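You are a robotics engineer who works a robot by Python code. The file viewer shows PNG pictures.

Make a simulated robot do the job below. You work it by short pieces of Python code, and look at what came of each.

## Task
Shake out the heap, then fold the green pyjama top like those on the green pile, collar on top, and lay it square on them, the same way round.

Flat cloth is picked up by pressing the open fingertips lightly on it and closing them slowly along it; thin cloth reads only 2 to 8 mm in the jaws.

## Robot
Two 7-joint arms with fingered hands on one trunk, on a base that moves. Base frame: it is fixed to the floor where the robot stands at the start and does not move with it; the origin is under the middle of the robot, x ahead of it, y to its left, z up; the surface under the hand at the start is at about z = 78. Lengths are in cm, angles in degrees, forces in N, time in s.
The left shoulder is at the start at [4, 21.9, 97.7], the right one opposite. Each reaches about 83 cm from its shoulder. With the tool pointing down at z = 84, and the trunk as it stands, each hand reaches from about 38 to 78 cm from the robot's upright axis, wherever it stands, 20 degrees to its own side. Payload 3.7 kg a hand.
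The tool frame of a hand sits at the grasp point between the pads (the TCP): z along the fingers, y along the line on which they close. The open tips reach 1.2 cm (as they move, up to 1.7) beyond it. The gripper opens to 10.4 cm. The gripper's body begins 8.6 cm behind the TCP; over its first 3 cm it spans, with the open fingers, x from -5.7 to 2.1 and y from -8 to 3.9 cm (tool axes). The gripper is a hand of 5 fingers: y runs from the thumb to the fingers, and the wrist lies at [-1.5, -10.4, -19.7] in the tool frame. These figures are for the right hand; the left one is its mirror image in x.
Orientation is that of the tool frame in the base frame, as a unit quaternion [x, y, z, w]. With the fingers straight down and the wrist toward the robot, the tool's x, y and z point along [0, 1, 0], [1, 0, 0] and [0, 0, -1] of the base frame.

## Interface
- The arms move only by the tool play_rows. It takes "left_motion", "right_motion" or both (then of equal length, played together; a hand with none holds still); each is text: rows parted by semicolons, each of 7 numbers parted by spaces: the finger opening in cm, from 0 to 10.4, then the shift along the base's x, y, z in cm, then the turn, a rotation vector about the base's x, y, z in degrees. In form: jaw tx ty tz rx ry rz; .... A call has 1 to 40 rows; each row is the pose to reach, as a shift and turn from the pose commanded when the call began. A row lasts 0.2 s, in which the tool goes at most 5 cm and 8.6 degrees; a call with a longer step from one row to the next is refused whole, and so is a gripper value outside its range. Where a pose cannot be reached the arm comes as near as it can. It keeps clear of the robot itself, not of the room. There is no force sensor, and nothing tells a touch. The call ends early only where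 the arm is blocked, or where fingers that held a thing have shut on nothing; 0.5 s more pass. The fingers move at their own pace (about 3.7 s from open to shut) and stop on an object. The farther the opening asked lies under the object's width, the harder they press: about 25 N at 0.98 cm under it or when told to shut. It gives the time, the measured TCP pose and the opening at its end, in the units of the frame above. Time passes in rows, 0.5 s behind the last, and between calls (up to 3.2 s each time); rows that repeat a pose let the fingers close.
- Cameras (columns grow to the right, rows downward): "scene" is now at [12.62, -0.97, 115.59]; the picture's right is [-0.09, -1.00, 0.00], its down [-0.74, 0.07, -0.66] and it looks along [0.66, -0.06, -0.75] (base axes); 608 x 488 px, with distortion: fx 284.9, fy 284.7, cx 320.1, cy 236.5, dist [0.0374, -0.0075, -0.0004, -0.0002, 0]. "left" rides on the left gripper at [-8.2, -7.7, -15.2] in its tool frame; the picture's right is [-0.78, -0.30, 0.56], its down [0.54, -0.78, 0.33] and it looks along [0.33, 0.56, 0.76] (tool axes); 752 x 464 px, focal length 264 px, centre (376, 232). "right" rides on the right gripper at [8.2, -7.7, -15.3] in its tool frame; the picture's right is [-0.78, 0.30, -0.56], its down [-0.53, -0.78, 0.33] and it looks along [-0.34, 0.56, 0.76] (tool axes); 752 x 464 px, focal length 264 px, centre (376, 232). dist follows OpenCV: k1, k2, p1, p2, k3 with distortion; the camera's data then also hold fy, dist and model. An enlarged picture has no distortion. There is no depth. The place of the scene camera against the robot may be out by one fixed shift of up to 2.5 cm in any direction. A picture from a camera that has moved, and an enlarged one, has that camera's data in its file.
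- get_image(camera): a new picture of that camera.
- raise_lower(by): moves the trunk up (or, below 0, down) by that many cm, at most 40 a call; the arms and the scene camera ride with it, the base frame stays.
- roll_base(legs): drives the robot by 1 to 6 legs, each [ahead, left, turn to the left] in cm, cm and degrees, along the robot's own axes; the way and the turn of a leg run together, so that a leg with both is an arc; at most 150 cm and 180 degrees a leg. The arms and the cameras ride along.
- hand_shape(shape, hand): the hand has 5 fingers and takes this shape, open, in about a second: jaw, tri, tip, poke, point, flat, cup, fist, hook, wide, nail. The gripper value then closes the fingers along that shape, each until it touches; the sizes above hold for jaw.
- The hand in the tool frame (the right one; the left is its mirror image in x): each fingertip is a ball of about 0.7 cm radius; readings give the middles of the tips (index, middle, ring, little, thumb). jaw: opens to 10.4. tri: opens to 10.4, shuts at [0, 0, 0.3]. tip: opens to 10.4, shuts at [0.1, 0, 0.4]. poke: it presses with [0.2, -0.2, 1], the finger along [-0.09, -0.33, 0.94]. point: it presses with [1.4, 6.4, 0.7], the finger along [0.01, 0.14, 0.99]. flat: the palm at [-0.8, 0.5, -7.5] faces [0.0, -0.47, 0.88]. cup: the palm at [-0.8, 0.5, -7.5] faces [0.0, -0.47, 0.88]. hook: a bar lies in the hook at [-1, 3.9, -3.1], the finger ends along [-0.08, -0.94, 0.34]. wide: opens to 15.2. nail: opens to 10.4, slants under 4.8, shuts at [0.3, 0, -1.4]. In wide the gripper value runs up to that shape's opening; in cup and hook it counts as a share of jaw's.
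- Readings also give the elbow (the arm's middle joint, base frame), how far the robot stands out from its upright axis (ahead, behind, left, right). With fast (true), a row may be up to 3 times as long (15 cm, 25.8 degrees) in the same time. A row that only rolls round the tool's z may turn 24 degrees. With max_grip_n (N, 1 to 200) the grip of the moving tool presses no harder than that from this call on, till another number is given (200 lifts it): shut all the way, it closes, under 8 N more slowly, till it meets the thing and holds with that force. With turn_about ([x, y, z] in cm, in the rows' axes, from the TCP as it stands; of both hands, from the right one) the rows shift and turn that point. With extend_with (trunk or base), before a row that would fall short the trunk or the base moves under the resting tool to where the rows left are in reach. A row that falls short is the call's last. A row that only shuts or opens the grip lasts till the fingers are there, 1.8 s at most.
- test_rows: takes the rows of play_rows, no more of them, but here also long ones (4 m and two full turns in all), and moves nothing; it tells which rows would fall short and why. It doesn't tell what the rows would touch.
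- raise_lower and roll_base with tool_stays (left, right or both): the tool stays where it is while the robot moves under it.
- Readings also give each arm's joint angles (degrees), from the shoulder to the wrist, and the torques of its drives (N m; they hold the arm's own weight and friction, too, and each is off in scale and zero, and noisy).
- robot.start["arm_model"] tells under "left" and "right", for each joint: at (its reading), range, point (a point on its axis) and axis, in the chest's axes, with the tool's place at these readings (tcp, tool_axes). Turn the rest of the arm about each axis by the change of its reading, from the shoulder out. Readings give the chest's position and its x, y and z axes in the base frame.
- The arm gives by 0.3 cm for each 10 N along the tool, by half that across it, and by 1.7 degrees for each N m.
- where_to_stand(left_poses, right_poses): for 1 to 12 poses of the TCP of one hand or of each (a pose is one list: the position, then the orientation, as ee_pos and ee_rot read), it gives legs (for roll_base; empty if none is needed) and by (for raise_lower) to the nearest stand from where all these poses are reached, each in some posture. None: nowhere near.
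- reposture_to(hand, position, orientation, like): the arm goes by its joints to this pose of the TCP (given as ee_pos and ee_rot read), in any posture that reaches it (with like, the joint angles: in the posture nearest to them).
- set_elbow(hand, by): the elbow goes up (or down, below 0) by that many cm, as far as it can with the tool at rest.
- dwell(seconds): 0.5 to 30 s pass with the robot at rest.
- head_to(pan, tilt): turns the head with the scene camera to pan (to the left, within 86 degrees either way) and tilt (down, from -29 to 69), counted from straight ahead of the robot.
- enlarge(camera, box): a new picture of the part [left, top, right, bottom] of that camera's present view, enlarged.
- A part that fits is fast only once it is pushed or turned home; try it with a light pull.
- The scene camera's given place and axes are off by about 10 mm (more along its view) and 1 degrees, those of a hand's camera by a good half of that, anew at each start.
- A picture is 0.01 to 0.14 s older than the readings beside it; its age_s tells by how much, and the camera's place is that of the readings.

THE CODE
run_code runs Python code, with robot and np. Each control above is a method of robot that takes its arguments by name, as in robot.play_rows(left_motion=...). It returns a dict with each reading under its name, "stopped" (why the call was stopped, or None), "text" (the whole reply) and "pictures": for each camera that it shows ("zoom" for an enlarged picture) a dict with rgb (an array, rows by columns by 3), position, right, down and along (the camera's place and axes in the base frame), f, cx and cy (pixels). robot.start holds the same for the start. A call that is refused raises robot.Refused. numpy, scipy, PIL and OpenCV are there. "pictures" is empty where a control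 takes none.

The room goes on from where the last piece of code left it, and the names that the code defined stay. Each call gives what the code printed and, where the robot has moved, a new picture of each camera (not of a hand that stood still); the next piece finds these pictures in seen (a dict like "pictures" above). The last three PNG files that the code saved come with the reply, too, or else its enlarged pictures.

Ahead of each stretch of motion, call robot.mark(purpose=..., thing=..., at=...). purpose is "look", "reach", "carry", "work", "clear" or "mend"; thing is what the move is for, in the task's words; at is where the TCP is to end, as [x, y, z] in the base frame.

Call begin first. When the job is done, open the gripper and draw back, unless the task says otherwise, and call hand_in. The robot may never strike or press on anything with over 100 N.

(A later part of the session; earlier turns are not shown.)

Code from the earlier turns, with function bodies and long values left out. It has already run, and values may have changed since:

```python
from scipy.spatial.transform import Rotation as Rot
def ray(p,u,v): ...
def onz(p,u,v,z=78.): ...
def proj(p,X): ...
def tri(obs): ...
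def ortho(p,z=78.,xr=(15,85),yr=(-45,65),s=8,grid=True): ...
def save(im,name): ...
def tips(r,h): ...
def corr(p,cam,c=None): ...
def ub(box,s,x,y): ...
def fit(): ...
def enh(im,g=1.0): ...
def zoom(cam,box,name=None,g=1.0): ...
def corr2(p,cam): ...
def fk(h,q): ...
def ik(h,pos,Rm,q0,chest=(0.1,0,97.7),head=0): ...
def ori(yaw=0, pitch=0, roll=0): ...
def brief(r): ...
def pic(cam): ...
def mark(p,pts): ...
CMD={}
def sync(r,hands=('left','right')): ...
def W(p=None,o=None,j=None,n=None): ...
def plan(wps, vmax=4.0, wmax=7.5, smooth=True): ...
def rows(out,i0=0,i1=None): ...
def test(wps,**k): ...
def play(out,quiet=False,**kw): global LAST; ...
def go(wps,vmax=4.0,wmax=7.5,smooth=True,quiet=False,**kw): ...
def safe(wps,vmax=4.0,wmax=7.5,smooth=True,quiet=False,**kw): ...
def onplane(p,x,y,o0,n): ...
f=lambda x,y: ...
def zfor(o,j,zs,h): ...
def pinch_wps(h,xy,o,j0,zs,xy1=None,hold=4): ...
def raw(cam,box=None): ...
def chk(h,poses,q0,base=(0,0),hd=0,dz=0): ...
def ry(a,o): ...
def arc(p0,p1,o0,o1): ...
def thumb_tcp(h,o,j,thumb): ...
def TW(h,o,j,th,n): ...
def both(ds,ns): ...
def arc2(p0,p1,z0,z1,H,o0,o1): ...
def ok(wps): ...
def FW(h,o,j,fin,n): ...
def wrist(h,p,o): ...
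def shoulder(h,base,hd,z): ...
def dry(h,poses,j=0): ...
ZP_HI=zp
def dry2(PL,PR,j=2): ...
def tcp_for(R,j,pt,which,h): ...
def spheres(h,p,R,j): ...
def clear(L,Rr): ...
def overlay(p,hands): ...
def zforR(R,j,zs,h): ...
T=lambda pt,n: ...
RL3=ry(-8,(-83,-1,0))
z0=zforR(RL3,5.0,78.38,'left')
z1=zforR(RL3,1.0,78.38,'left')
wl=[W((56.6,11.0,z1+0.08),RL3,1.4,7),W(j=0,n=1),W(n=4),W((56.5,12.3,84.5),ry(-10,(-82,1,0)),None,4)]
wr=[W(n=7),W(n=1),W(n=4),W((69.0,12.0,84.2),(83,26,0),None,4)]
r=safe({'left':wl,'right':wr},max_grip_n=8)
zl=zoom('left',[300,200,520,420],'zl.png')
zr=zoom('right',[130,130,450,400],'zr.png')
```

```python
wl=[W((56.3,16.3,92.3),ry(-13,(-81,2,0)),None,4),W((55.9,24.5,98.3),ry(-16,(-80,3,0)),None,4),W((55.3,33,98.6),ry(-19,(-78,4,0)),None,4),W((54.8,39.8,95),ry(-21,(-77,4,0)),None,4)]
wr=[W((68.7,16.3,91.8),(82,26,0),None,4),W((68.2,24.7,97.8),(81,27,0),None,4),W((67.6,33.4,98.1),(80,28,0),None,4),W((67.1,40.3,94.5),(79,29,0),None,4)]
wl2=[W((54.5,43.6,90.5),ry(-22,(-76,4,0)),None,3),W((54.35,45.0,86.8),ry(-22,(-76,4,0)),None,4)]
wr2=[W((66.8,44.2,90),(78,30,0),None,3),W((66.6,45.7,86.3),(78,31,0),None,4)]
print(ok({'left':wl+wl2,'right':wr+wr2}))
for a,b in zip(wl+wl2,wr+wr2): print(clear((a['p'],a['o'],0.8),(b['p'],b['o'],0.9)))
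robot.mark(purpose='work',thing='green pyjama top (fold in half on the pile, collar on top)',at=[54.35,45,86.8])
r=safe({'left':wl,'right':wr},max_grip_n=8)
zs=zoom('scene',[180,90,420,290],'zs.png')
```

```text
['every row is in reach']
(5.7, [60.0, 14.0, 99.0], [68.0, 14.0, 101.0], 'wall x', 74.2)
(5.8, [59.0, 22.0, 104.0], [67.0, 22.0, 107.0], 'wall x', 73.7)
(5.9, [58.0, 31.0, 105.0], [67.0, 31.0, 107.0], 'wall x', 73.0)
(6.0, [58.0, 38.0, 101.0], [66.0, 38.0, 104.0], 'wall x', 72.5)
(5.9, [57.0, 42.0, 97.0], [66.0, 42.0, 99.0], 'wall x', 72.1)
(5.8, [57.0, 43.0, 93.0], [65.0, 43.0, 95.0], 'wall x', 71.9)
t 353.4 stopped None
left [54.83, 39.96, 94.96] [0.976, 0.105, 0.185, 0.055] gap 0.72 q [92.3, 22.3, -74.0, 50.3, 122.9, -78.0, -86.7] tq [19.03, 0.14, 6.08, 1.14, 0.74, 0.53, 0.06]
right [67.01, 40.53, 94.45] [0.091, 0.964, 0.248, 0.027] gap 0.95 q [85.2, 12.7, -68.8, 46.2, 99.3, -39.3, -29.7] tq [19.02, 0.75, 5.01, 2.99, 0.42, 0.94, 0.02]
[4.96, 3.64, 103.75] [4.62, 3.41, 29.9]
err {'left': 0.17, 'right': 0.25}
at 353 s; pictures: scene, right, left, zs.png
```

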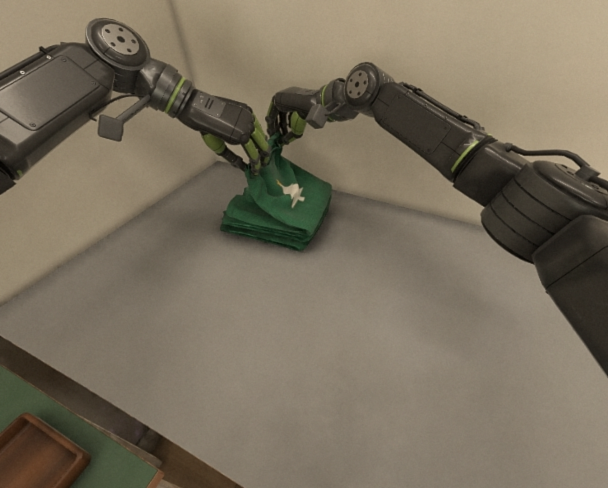

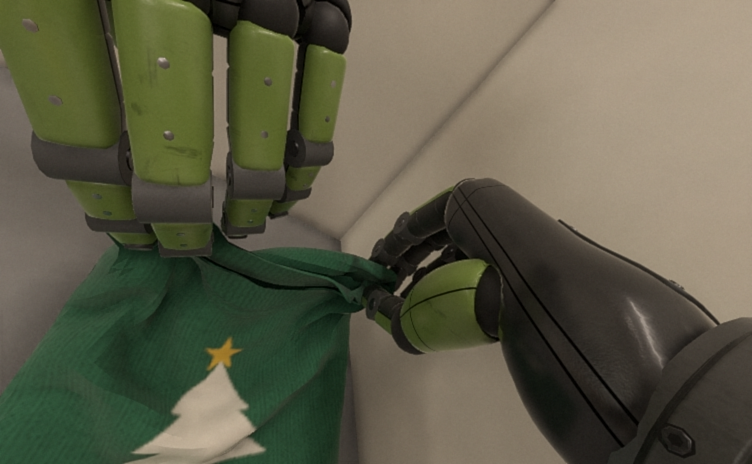

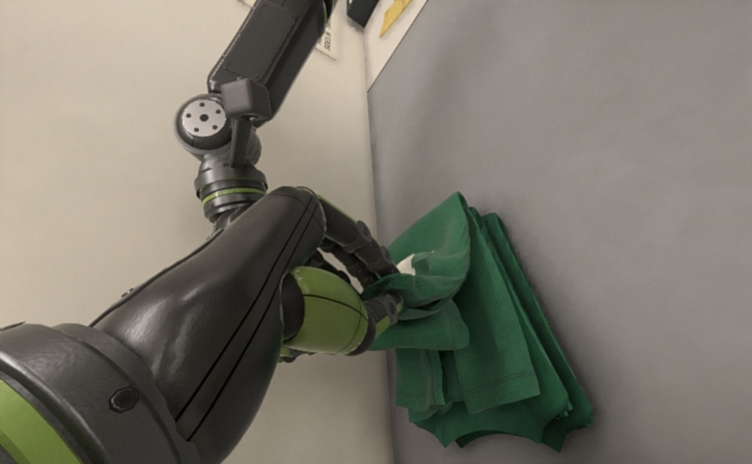

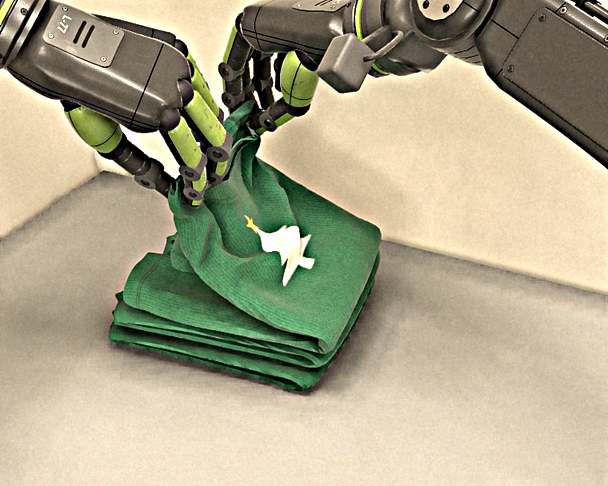

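```python
r=safe({'left':wl2,'right':wr2},max_grip_n=8)
print(tips(r,'left').round(2)); print(tips(r,'right').round(2))
zs=zoom('scene',[205,150,345,265],'zs.png'); zl=zoom('left',[330,130,600,420],'zl.png')
```

```text
t 356.0 stopped None
left [54.4, 45.13, 86.78] [0.972, 0.114, 0.195, 0.06] gap 0.72 q [85.0, 24.3, -74.7, 43.7, 124.4, -76.5, -99.3] tq [19.15, 0.44, 5.46, 1.68, 0.77, 0.27, 0.09]
right [66.57, 45.79, 86.31] [0.099, 0.959, 0.265, 0.028] gap 0.95 q [79.8, -1.1, -66.4, 25.1, 109.4, -32.6, -50.1] tq [19.23, -0.33, 3.08, 3.75, 0.48, 0.61, -0.04]
[4.96, 3.69, 103.55] [4.62, 3.41, 29.9]
err {'left': 0.14, 'right': 0.1}
[[54.12 44.1  86.38]
 [55.74 44.33 87.06]
 [56.97 45.31 87.85]
 [57.92 45.61 89.65]
 [54.38 45.99 86.45]]
[[66.15 46.86 86.57]
 [67.81 46.48 86.46]
 [69.52 45.79 86.65]
 [70.86 44.91 87.73]
 [66.26 45.25 85.86]]
at 356 s; pictures: scene, right, left, zs.png, zl.png
```

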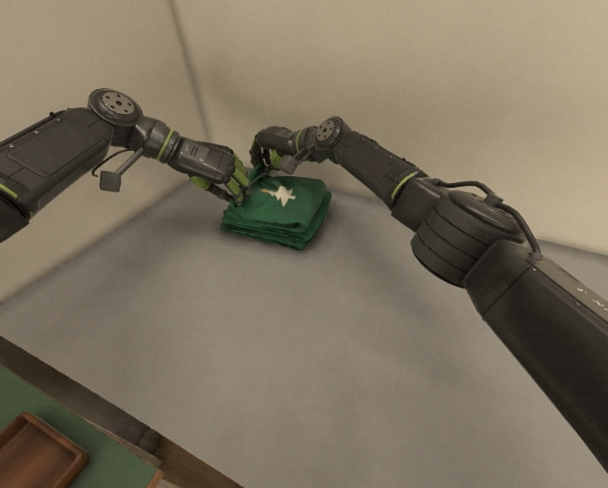

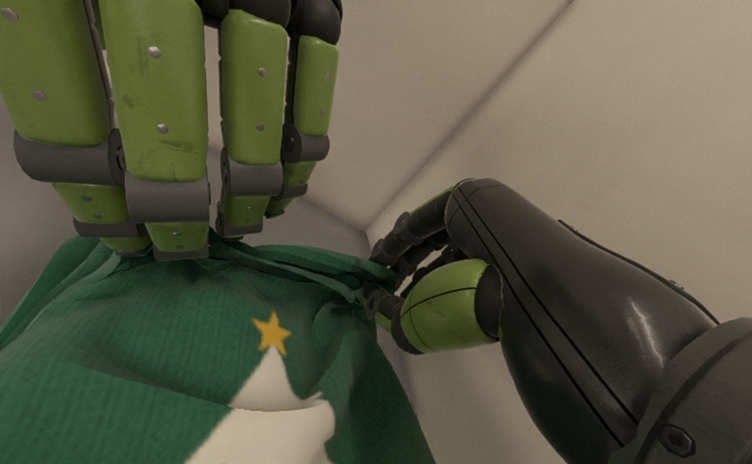

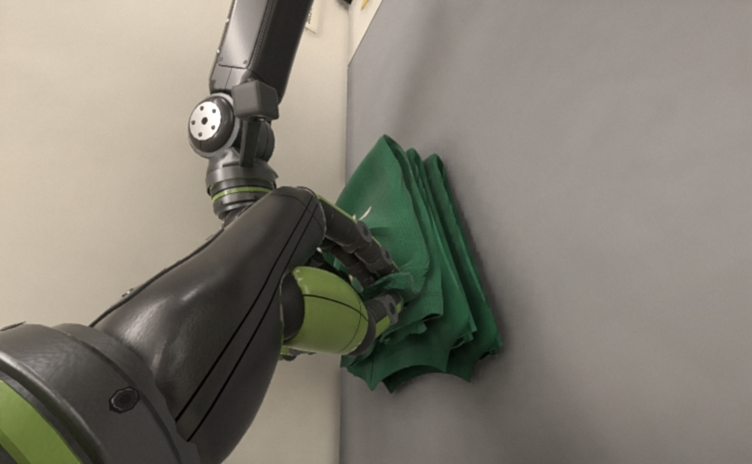

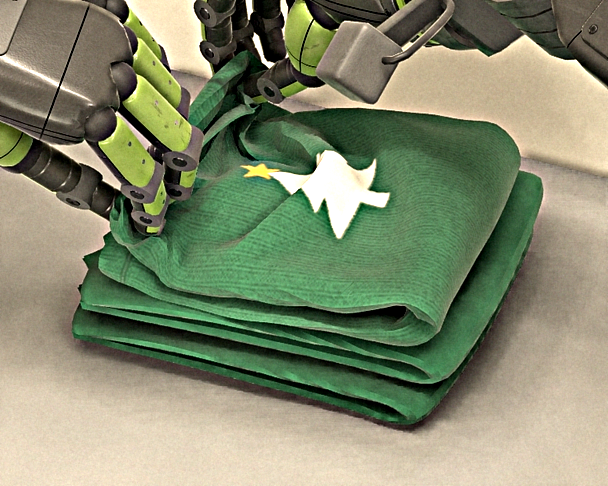

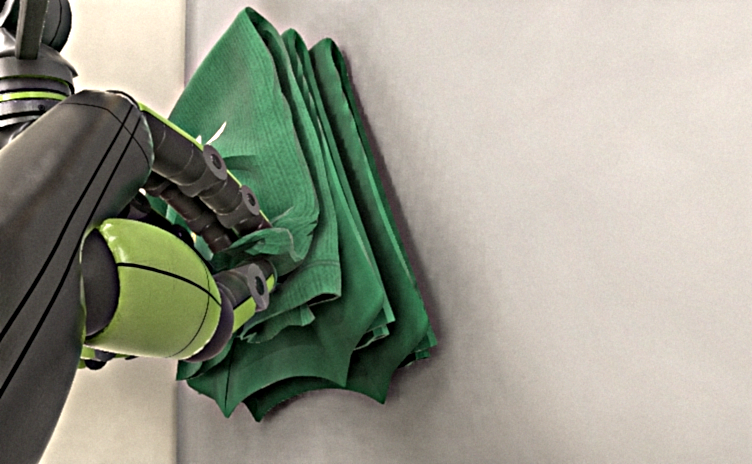

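```python
print('mine fold',tri([(zl,252,9),(zs,436,322)]))
print('pile top fold',tri([(zl,294,30),(zs,440,372)]))
print('pile low fold',tri([(zl,330,39),(zs,424,415)]))
print('hem corner',tri([(zl,341,296),(zs,100,272)]))
print('pile near shoulder',tri([(zl,386,303),(zs,80,302)]),'pile neck',tri([(zl,346,387),(zs,83,258)]))
print('star',tri([(zs,257,172),(pic('right'),272,332)]))
for uv in [(440,325),(490,230),(519,160)]: print('fold',[onz(zs,*uv,z).round(1) for z in (83.3,84,85)])
for uv in [(455,365),(510,270),(543,190)]: print('pfold',[onz(zs,*uv,z).round(1) for z in (81.2,)])
for uv in [(500,128),(400,110),(310,110)]: print('far',[onz(zs,*uv,z).round(1) for z in (85,86)])
```

```text
mine fold (array([54.26, 28.76, 85.29]), [0.01, 0.01])
pile top fold (array([54.38, 28.77, 81.9 ]), [0.13, 0.13])
pile low fold (array([53.48, 29.28, 79.59]), [0.17, 0.17])
hem corner (array([53.09, 47.01, 83.09]), [0.06, 0.06])
pile near shoulder (array([51.73, 47.5 , 82.  ]), [0.06, 0.06]) pile neck (array([55.42, 50.33, 81.3 ]), [0.04, 0.04])
star (array([59.56, 40.66, 86.49]), [0.62, 0.62])
fold [array([56.2, 29.5, 83.3]), array([55.5, 29.2, 84. ]), array([54.4, 28.7, 85. ])]
fold [array([64.1, 30.4, 83.3]), array([63.2, 30. , 84. ]), array([62. , 29.5, 85. ])]
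fold [array([70.7, 31.5, 83.3]), array([69.7, 31.1, 84. ]), array([68.3, 30.6, 85. ])]
pfold [array([56. , 28.7, 81.2])]
pfold [array([63.8, 29.1, 81.2])]
pfold [array([71.4, 30.3, 81.2])]
far [array([70.9, 32.8, 85. ]), array([69.4, 32.1, 86. ])]
far [array([70.3, 38.7, 85. ]), array([68.8, 37.9, 86. ])]
far [array([68.2, 43.4, 85. ]), array([66.8, 42.5, 86. ])]
at 360 s; pictures: none, as the robot has not moved
```

```python
def PW(h,R,j,pt,which,n):
    R=R if isinstance(R,Rot) else Rot.from_matrix(ori(*R))
    return W(tcp_for(R,j,pt,which,h),R,j,n)
wl=[PW('left',ry(-20,(-72,3,0)),1.8,(54.1,44.1,86.1),'index',2),PW('left',ry(-17,(-62,1,0)),2.8,(54.0,45.5,86.0),'index',3),PW('left',ry(-15,(-48,0,0)),3.0,(53.7,48.6,85.9),'index',5),PW('left',ry(-15,(-46,4,0)),3.0,(53.3,49,89.5),'index',2),W((47,47,94),(-35,18,0),3.0,4)]
wr=[PW('right',(75,33,0),1.8,(66.3,45.2,85.5),'thumb',2),PW('right',(69,38,0),2.8,(66.2,46.5,85.3),'thumb',3),PW('right',(60,45,0),2.8,(65.9,49.4,85.2),'thumb',5),PW('right',(60,44,0),2.8,(65.6,48.8,89.5),'thumb',2),W((62,35,96),(62,28,0),3.0,4)]
print(ok({'left':wl,'right':wr}))
for a,b in zip(wl,wr):
    C,r_=spheres('right',b['p'],b['o'],b['j']); 
    print(np.round(a['p'],1),np.round(b['p'],1),clear((a['p'],a['o'],a['j']),(b['p'],b['o'],b['j'])),np.sort(C[:,2]-r_)[:6].round(1))
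```

```text
['every row is in reach']
[54.1 45.9 86.4] [66.6 46.4 86.6] (5.7, [57.0, 44.0, 92.0], [65.0, 43.0, 95.0], 'wall x', 71.9) [84.8 85.1 85.5 85.5 86.3 86.4]
[53.4 47.7 86.2] [66.8 48.  86.8] (5.4, [58.0, 46.0, 92.0], [65.0, 44.0, 95.0], 'wall x', 71.9) [84.6 84.8 85.  85.  85.9 86.5]
[52.6 50.7 86. ] [66.6 50.6 86.9] (4.8, [53.0, 48.0, 91.0], [51.0, 40.0, 92.0], 'wall x', 71.3) [84.5 84.5 84.6 84.6 85.3 85.7]
[52.1 51.  89.4] [66.3 50.  91.2] (6.0, [53.0, 48.0, 95.0], [50.0, 40.0, 97.0], 'wall x', 71.1) [88.8 88.9 88.9 88.9 89.7 90.1]
[47 47 94] [62 35 96] (13.6, [50.0, 46.0, 98.0], [63.0, 37.0, 100.0], 'wall x', 67.5) [94.  94.5 94.9 94.9 96.  96. ]
at 364 s; pictures: scene
```

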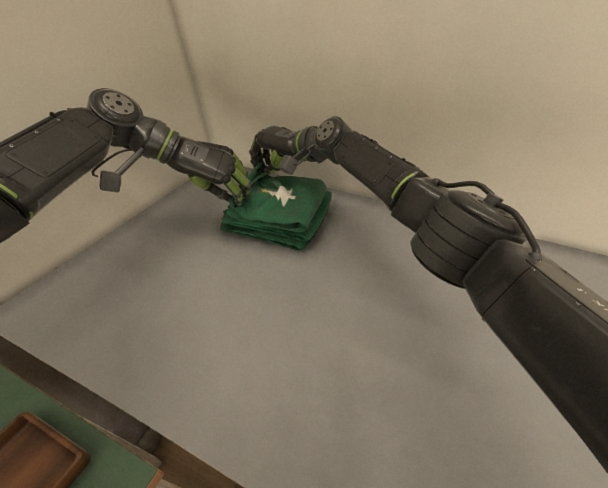

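```python
wr=[PW('right',(74,31,0),1.8,(66.3,45.2,85.5),'thumb',2),PW('right',(66,32,0),2.8,(66.2,46.4,85.35),'thumb',3),PW('right',(55,35,0),2.8,(65.9,48.9,85.25),'thumb',5),PW('right',(56,35,0),2.8,(65.6,48.4,89.5),'thumb',2),W((61,31,96),(62,26,0),3.0,5)]
print(ok({'left':wl,'right':wr}))
cl=[clear((a['p'],a['o'],a['j']),(b['p'],b['o'],b['j'])) for a,b in zip(wl,wr)]; print(cl)
assert min(c[0] for c in cl)>2
robot.mark(purpose='clear',thing='green pyjama top (shoulders)',at=[47,47,94])
r=safe({'left':wl,'right':wr},max_grip_n=8)
zs=zoom('scene',[205,150,345,265],'zs.png')
```

```text
['every row is in reach']
[(5.7, [57.0, 44.0, 92.0], [65.0, 42.0, 96.0], 'wall x', 72.0), (4.7, [52.0, 45.0, 93.0], [53.0, 37.0, 96.0], 'wall x', 72.2), (2.8, [51.0, 49.0, 95.0], [51.0, 42.0, 95.0], 'wall x', 71.8), (4.5, [50.0, 50.0, 99.0], [51.0, 41.0, 99.0], 'wall x', 71.5), (15.2, [49.0, 45.0, 99.0], [62.0, 33.0, 100.0], 'wall x', 66.6)]
t 371.5 stopped None
left [47.02, 47.04, 93.93] [0.874, 0.458, 0.075, 0.14] gap 3.0 q [89.4, 48.5, -78.1, 78.2, 121.5, -56.5, -42.6] tq [15.47, 0.65, 7.6, 0.54, 0.61, 0.91, 0.0]
right [60.86, 30.9, 96.04] [0.235, 0.945, 0.219, 0.057] gap 3.0 q [97.9, 35.6, -91.0, 94.0, 57.9, -39.3, 44.1] tq [16.13, -0.41, 6.82, -0.16, -0.48, 0.85, -0.04]
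[4.89, 3.55, 103.73] [4.62, 3.41, 29.9]
err {'left': 0.08, 'right': 0.18}
at 371 s; pictures: scene, right, left, zs.png
```

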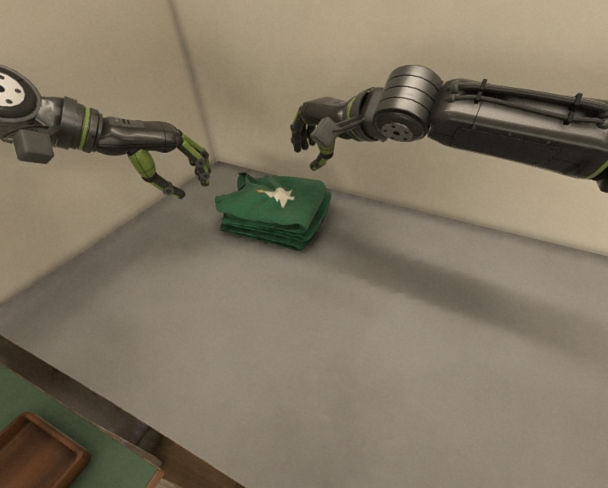

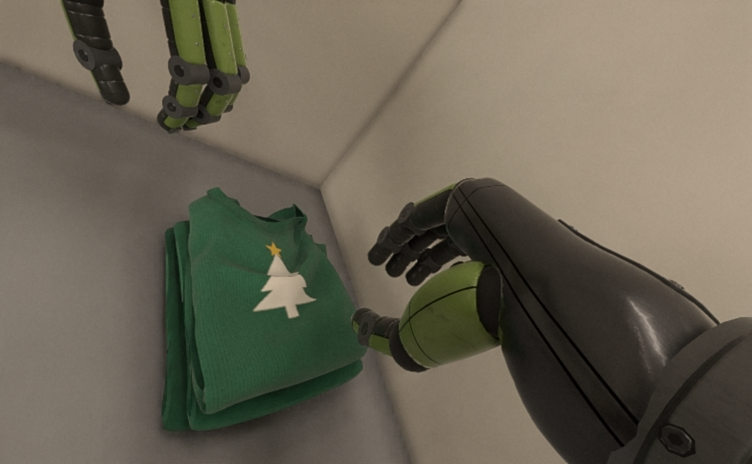

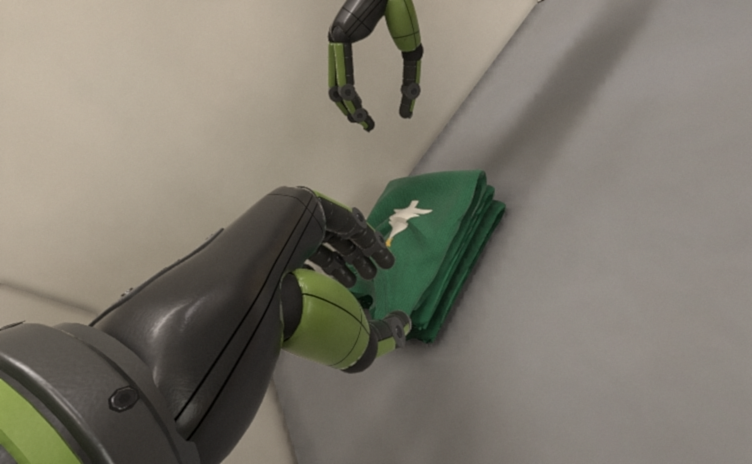

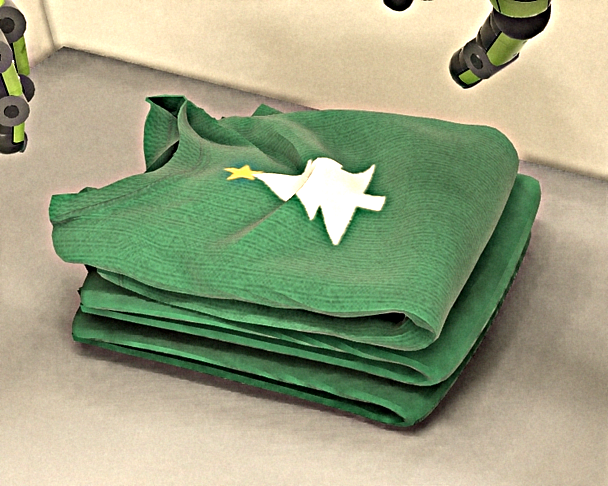

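```python
zr=zoom('right',[150,170,390,445],'zr.png'); zr2=zoom('right',[230,180,370,310],'zr2.png'); zl=zoom('left',[340,150,530,360],'zl.png')
```

```text
at 371 s; pictures: zr.png, zr2.png, zl.png
```

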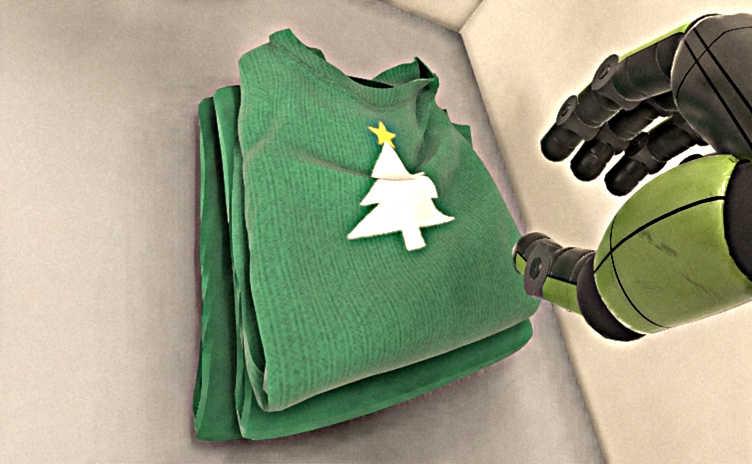

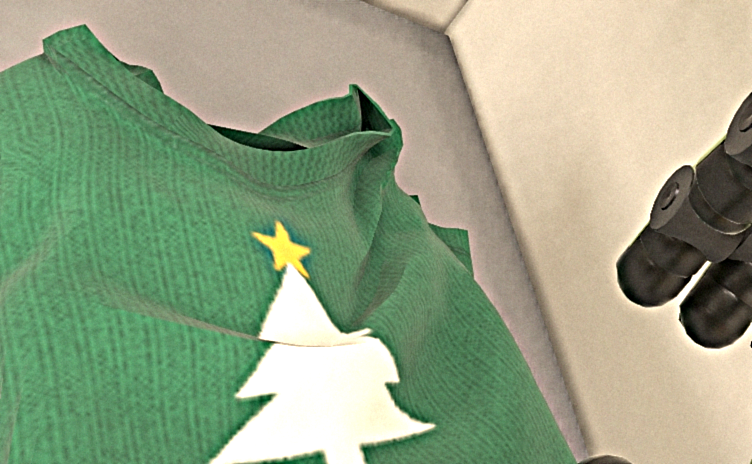

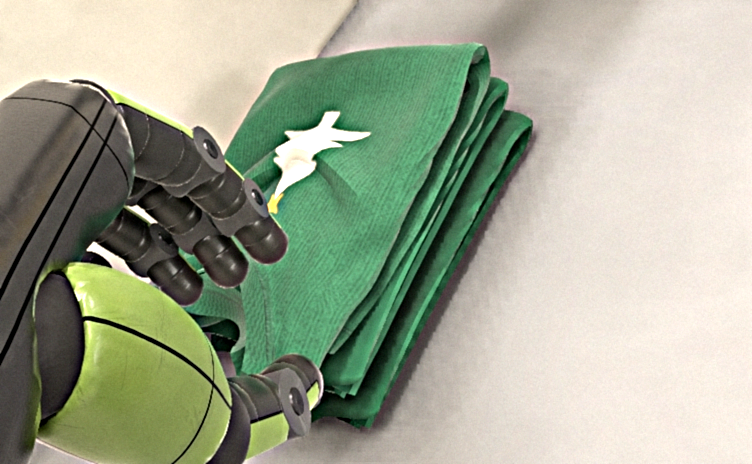

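```python
P={}
for nm,obs in dict(star=[(zs,239,173),(zr,382,134),(zl,275,203)],trunk=[(zs,385,203),(zr,416,249),(zl,332,112)],treeNear=[(zs,334,245),(zr,346,239),(zl,371,134)],treeFar=[(zs,375,164),(zr,455,218),(zl,285,132)],
   hump=[(zs,322,158),(zr,426,177),(zl,274,158)],nearNeck=[(zs,52,196),(zr,270,37)],farNeck=[(zs,147,98),(zr,416,58)],farNeck2=[(zs,186,97),(zr,438,78)],nearSh=[(zs,57,255),(zr,238,60)],
   foldNear=[(zs,436,330),(zr,268,408),(zl,484,47)],foldFar=[(zs,512,143),(zr,538,305),(zl,277,70)],hemFar=[(zs,263,104),(zr,470,126)],
   pileFoldNear=[(zs,440,375),(zr,244,437),(zl,505,82)],pileSh=[(zs,80,302),(zr,217,89)],lowSh=[(zs,73,335),(zr,199,104),(zl,366,428)]).items():
    X,e=tri(obs); P[nm]=X; print(nm,X.round(1),e)
mid=(P['treeNear']+P['treeFar'])/2
d=P['star']-P['trunk']; print('tree axis',np.degrees(np.arctan2(d[1],d[0])))
d=P['foldFar']-P['foldNear']; print('fold dir',np.degrees(np.arctan2(d[1],d[0])),np.linalg.norm(d))
```

```text
star [59.8 42.  86.2] [0.54, 0.62, 0.17]
trunk [61.5 34.7 85.3] [0.42, 0.69, 0.31]
treeNear [57.7 35.4 85. ] [0.5, 0.69, 0.23]
treeFar [64.7 36.8 85.2] [0.44, 0.66, 0.28]
hump [62.8 39.1 86. ] [0.37, 0.65, 0.28]
nearNeck [53.6 48.6 86.2] [0.95, 0.95]
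farNeck [64.3 51.2 85.8] [0.52, 0.52]
farNeck2 [66.7 50.5 84.8] [0.4, 0.4]
nearSh [52.6 48.4 83.6] [0.74, 0.74]
foldNear [54.4 28.4 84.8] [0.35, 0.59, 0.3]
foldFar [70.7 31.4 84.5] [0.42, 1.16, 0.91]
hemFar [70.7 47.9 82.7] [0.52, 0.52]
pileFoldNear [54.5 28.3 81.8] [0.41, 0.65, 0.3]
pileSh [52.  47.3 81.6] [0.54, 0.54]
lowSh [52.1 48.9 78.6] [0.54, 0.86, 0.34]
tree axis 103.03024044100104
fold dir 10.481561062079011 16.63726979301355
at 371 s; pictures: none, as the robot has not moved
```

```python
for nm,obs in dict(star=[(zs,239,173),(zl,275,203)],trunk=[(zs,385,203),(zl,332,112)],treeNear=[(zs,334,245),(zl,371,134)],treeFar=[(zs,375,164),(zl,285,132)],hump=[(zs,322,158),(zl,274,158)],foldNear=[(zs,436,330),(zl,484,47)],foldFar=[(zs,512,143),(zl,277,70)],pileFold=[(zs,440,375),(zl,505,82)],low=[(zs,73,335),(zl,366,428)]).items():
    X,e=tri(obs); print(nm,X.round(1),e)
a=ortho(ZP_HI,82.2,(46,78),(22,56),14); b=ortho(zr,84.6,(46,78),(22,56),14); c=ortho(zs,85,(46,78),(22,56),14)
save(enh(np.hstack([a,b,c]),0.5),'cmp.png')
```

```text
star [59.3 42.1 86.8] [0.01, 0.01]
trunk [61.4 34.9 85.7] [0.03, 0.03]
treeNear [57.5 35.7 85.4] [0.01, 0.01]
treeFar [64.4 37.1 85.6] [0.04, 0.04]
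hump [62.8 39.3 86.3] [0.03, 0.03]
foldNear [54.4 28.7 84.9] [0.04, 0.04]
foldFar [70.8 31.9 84.9] [0.39, 0.39]
pileFold [54.5 28.7 81.9] [0.02, 0.02]
low [52.1 49.1 79.1] [0.08, 0.08]
at 371 s; pictures: cmp.png
```

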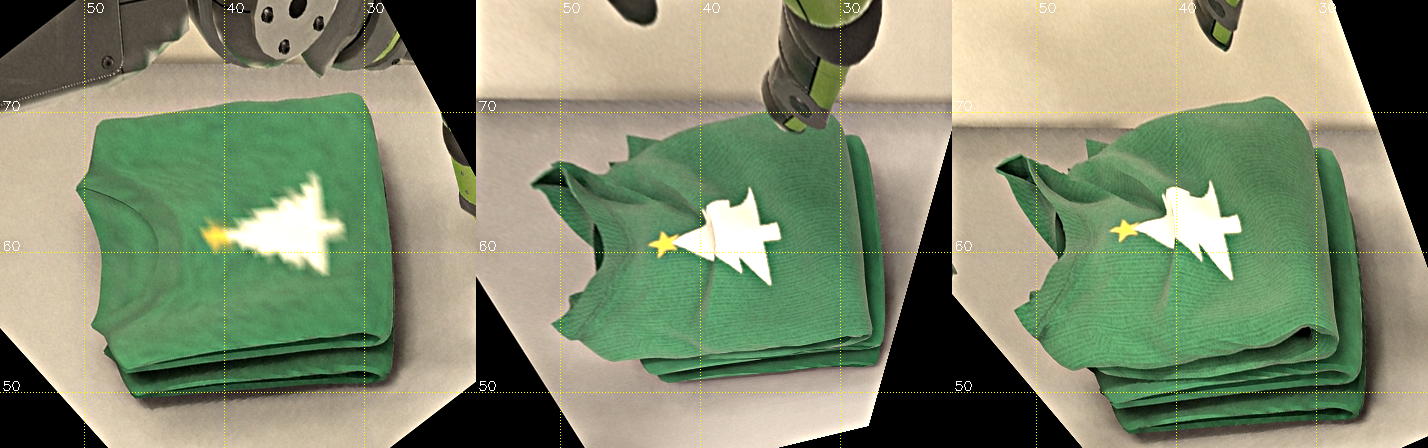

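```python
robot.mark(purpose='work',thing='green pyjama top (pat it flat on the pile)',at=[60.6,41.5,78.6])
r=robot.hand_shape(shape='flat',hand='left'); LAST=r
print(r['left_fingertips'],r['left_finger_gap'])
Tp=np.array(r['left_fingertips'])
for pit in (24,28,32):
    Rm=ori(0,pit,0); print(pit,'tips',(Tp@Rm.T).round(1).tolist(),'palm',(Rm@np.array([0.8,0.5,-7.5])).round(1))
```

```text
[[-1.12, 9.04, -1.96], [1.14, 10.14, -1.42], [3.24, 9.45, -2.11], [5.4, 6.96, -3.03], [-4.45, 5.45, -4.58]] 9.61
24 tips [[7.5, -1.1, 5.5], [8.7, 1.1, 5.4], [7.8, 3.2, 5.8], [5.1, 5.4, 5.6], [3.1, -4.5, 6.4]] palm [-2.6  0.8  7.1]
28 tips [[7.1, -1.1, 6.0], [8.3, 1.1, 6.0], [7.4, 3.2, 6.3], [4.7, 5.4, 5.9], [2.7, -4.4, 6.6]] palm [-3.1  0.8  6.9]
32 tips [[6.6, -1.1, 6.5], [7.8, 1.1, 6.6], [6.9, 3.2, 6.8], [4.3, 5.4, 6.3], [2.2, -4.4, 6.8]] palm [-3.6  0.8  6.6]
at 372 s; pictures: scene, left
```

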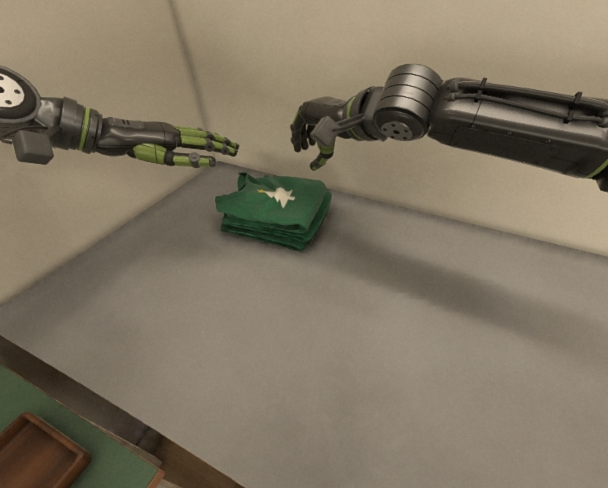

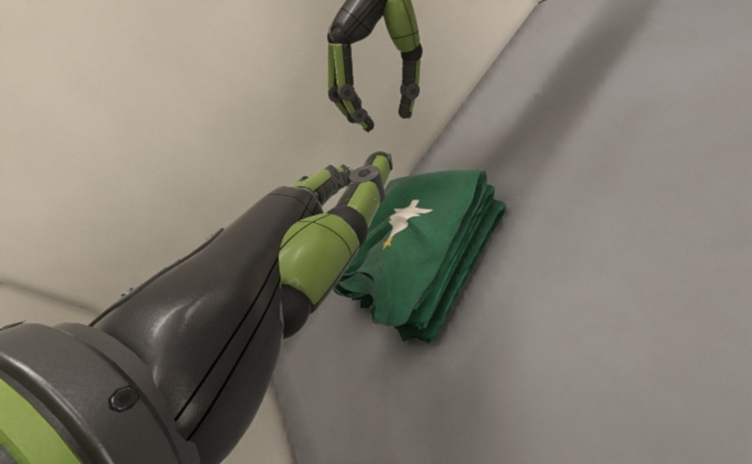

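```python
CMD['left']['j']=10.4
o=(0,32,0)
wl=[W((56.5,42.5,86),(-8,29,0),10.4,5),W((59.5,41.3,82.2),o,10.4,3),W((59.5,41.3,78.75),o,10.4,5),W(n=2),W((59.5,41.3,83),o,10.4,4),W((44,43,94),(-14,24,0),10.4,6)]
wr=[W((58,17,98),(52,24,0),6,5),W((55,9,99),(44,22,0),8,3),W((52,0,99),(35,20,0),10.4,5),W(n=2),W(n=4),W(n=6)]
r=safe({'left':wl,'right':wr},max_grip_n=8)
zs=zoom('scene',[205,150,345,265],'zs.png')
```

```text
t 378.7 stopped None
left [44.02, 43.22, 93.96] [0.77, 0.602, 0.129, 0.167] gap 9.61 q [97.2, 61.0, -91.7, 108.8, 87.9, -32.1, 7.9] tq [12.3, -0.84, 7.99, -0.33, -0.05, 1.19, 0.05]
right [52.02, -0.07, 99.15] [0.454, 0.874, 0.153, 0.082] gap 10.03 q [112.4, 85.4, -83.2, 143.8, 67.8, -72.5, 57.5] tq [6.26, -3.15, 4.8, -1.56, -0.82, 0.58, 0.02]
[4.8, 3.48, 103.68] [4.62, 3.41, 29.9]
err {'left': 0.22, 'right': 0.17}
at 379 s; pictures: scene, right, left, zs.png
```

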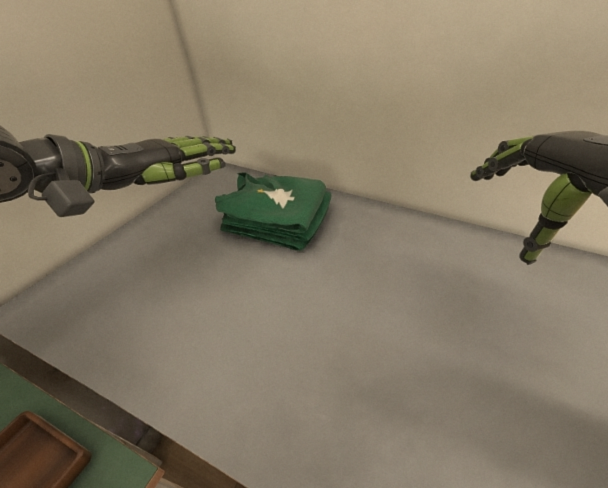

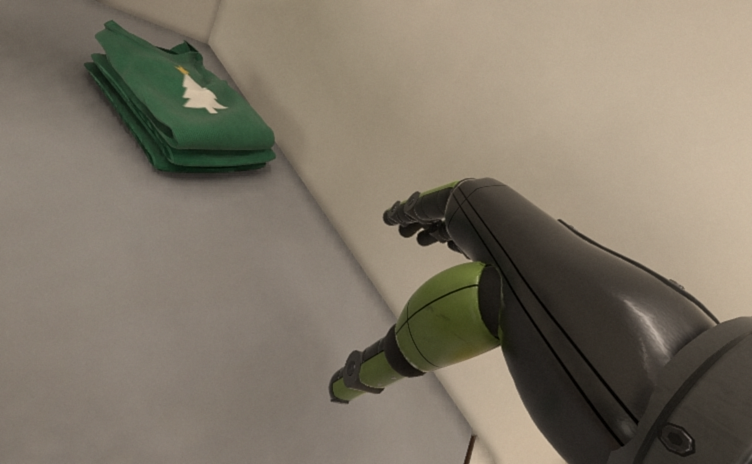

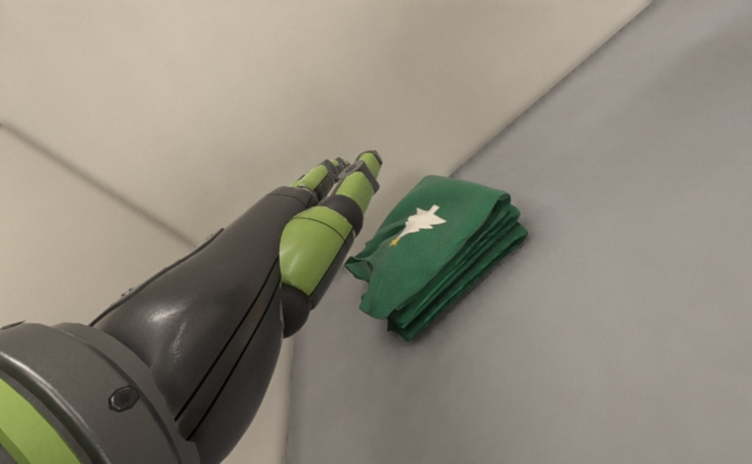

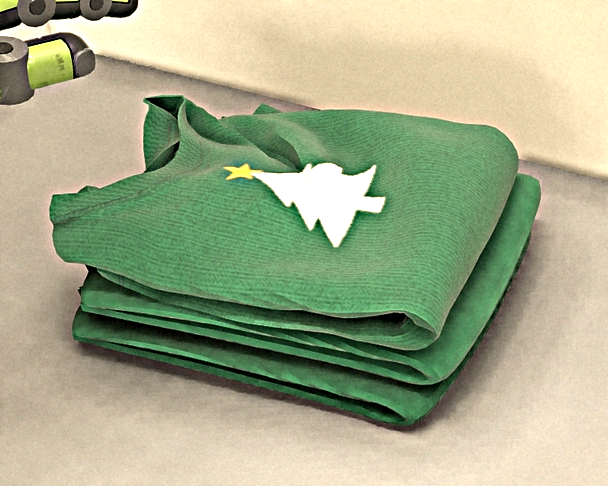

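```python
zl=zoom('left',[330,160,545,355],'zl.png'); zr=zoom('right',[70,5,295,190],'zr.png')
print(LAST['left_elbow'],LAST['right_elbow'])
for h in ('left','right'): print(h,tips(LAST,h).round(0).tolist())
```

```text
[-1.2, 56.1, 105.81] [38.19, -38.8, 105.7]
left [[51.0, 40.0, 100.0], [53.0, 42.0, 100.0], [52.0, 44.0, 100.0], [51.0, 47.0, 100.0], [46.0, 39.0, 101.0]]
right [[56.0, 4.0, 101.0], [57.0, 2.0, 101.0], [58.0, 1.0, 101.0], [58.0, -1.0, 103.0], [48.0, -3.0, 97.0]]
at 379 s; pictures: zl.png, zr.png
```

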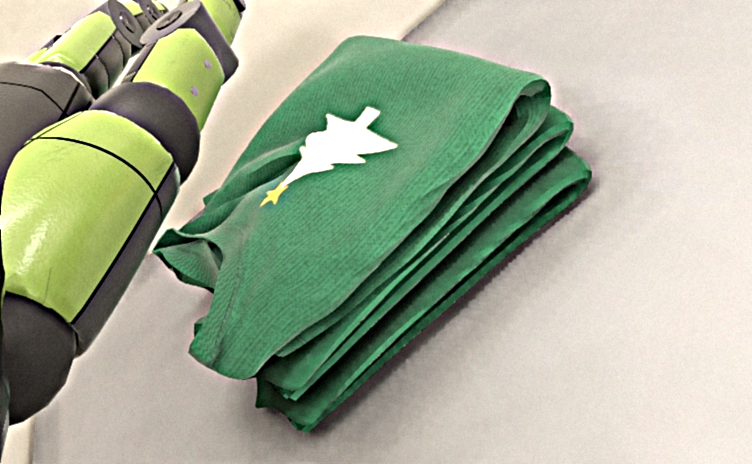

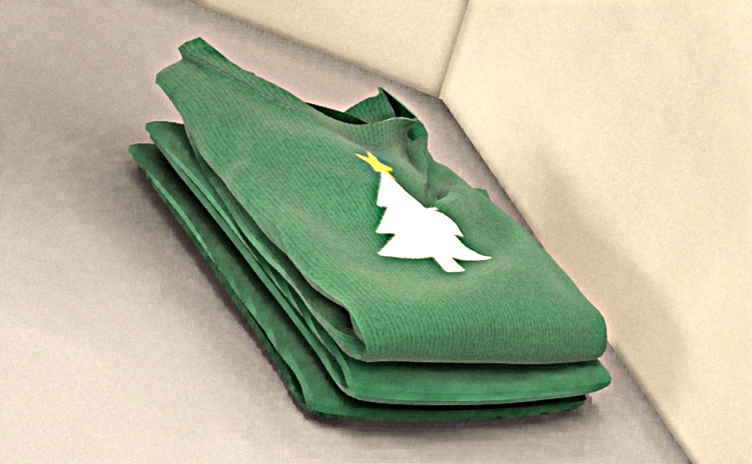

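```python
Q={}
for nm,obs in dict(nearNeck=[(zs,52,197),(zl,190,350)],nearSh=[(zs,58,256),(zl,240,378)],farNeck=[(zs,146,98),(zl,154,253)],hemFar=[(zs,263,104),(zl,204,199)],foldNear=[(zs,436,330),(zl,546,85)],foldFar=[(zs,510,140),(zl,350,38)],star=[(zs,239,172),(zl,273,195)],trunk=[(zs,385,204),(zl,373,110)],pileFold=[(zs,440,375),(zl,569,122)],pileSh=[(zs,80,303),(zl,296,398)]).items():
    X,e=tri(obs); Q[nm]=X; print(nm,X.round(1),e)
a=(Q['nearSh']+Q['hemFar'])/2; b=(Q['foldNear']+Q['foldFar'])/2
print('centre',((a+b)/2).round(1),'axis',np.degrees(np.arctan2(*(a-b)[[1,0]])).round(1))
pa=(np.array([51.7,47])+[69.4,48.8])/2; pb=(np.array([54.4,28.7])+[71.4,30.5])/2
print('pile centre',(pa+pb)/2,'axis',np.degrees(np.arctan2(*(pa-pb)[[1,0]])).round(1))
```

```text
nearNeck [55.  50.8 85.6] [0.03, 0.03]
nearSh [53.1 49.5 83.6] [0.08, 0.08]
farNeck [63.9 51.1 86.5] [0.04, 0.04]
hemFar [69.9 47.6 83.8] [0.12, 0.12]
foldNear [54.6 28.9 84.5] [0.05, 0.05]
foldFar [70.9 32.1 85. ] [0.37, 0.37]
star [59.9 42.5 86.4] [0.07, 0.07]
trunk [61.7 35.1 85.3] [0.01, 0.01]
pileFold [54.7 28.8 81.7] [0.02, 0.02]
pileSh [52.2 48.  81.5] [0.14, 0.14]
centre [62.1 39.5 84.2] axis 94.0
pile centre [61.73 38.75] axis 97.3
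at 379 s; pictures: none, as the robot has not moved
```

Request:
hand_in()

```text
Handed in.
```

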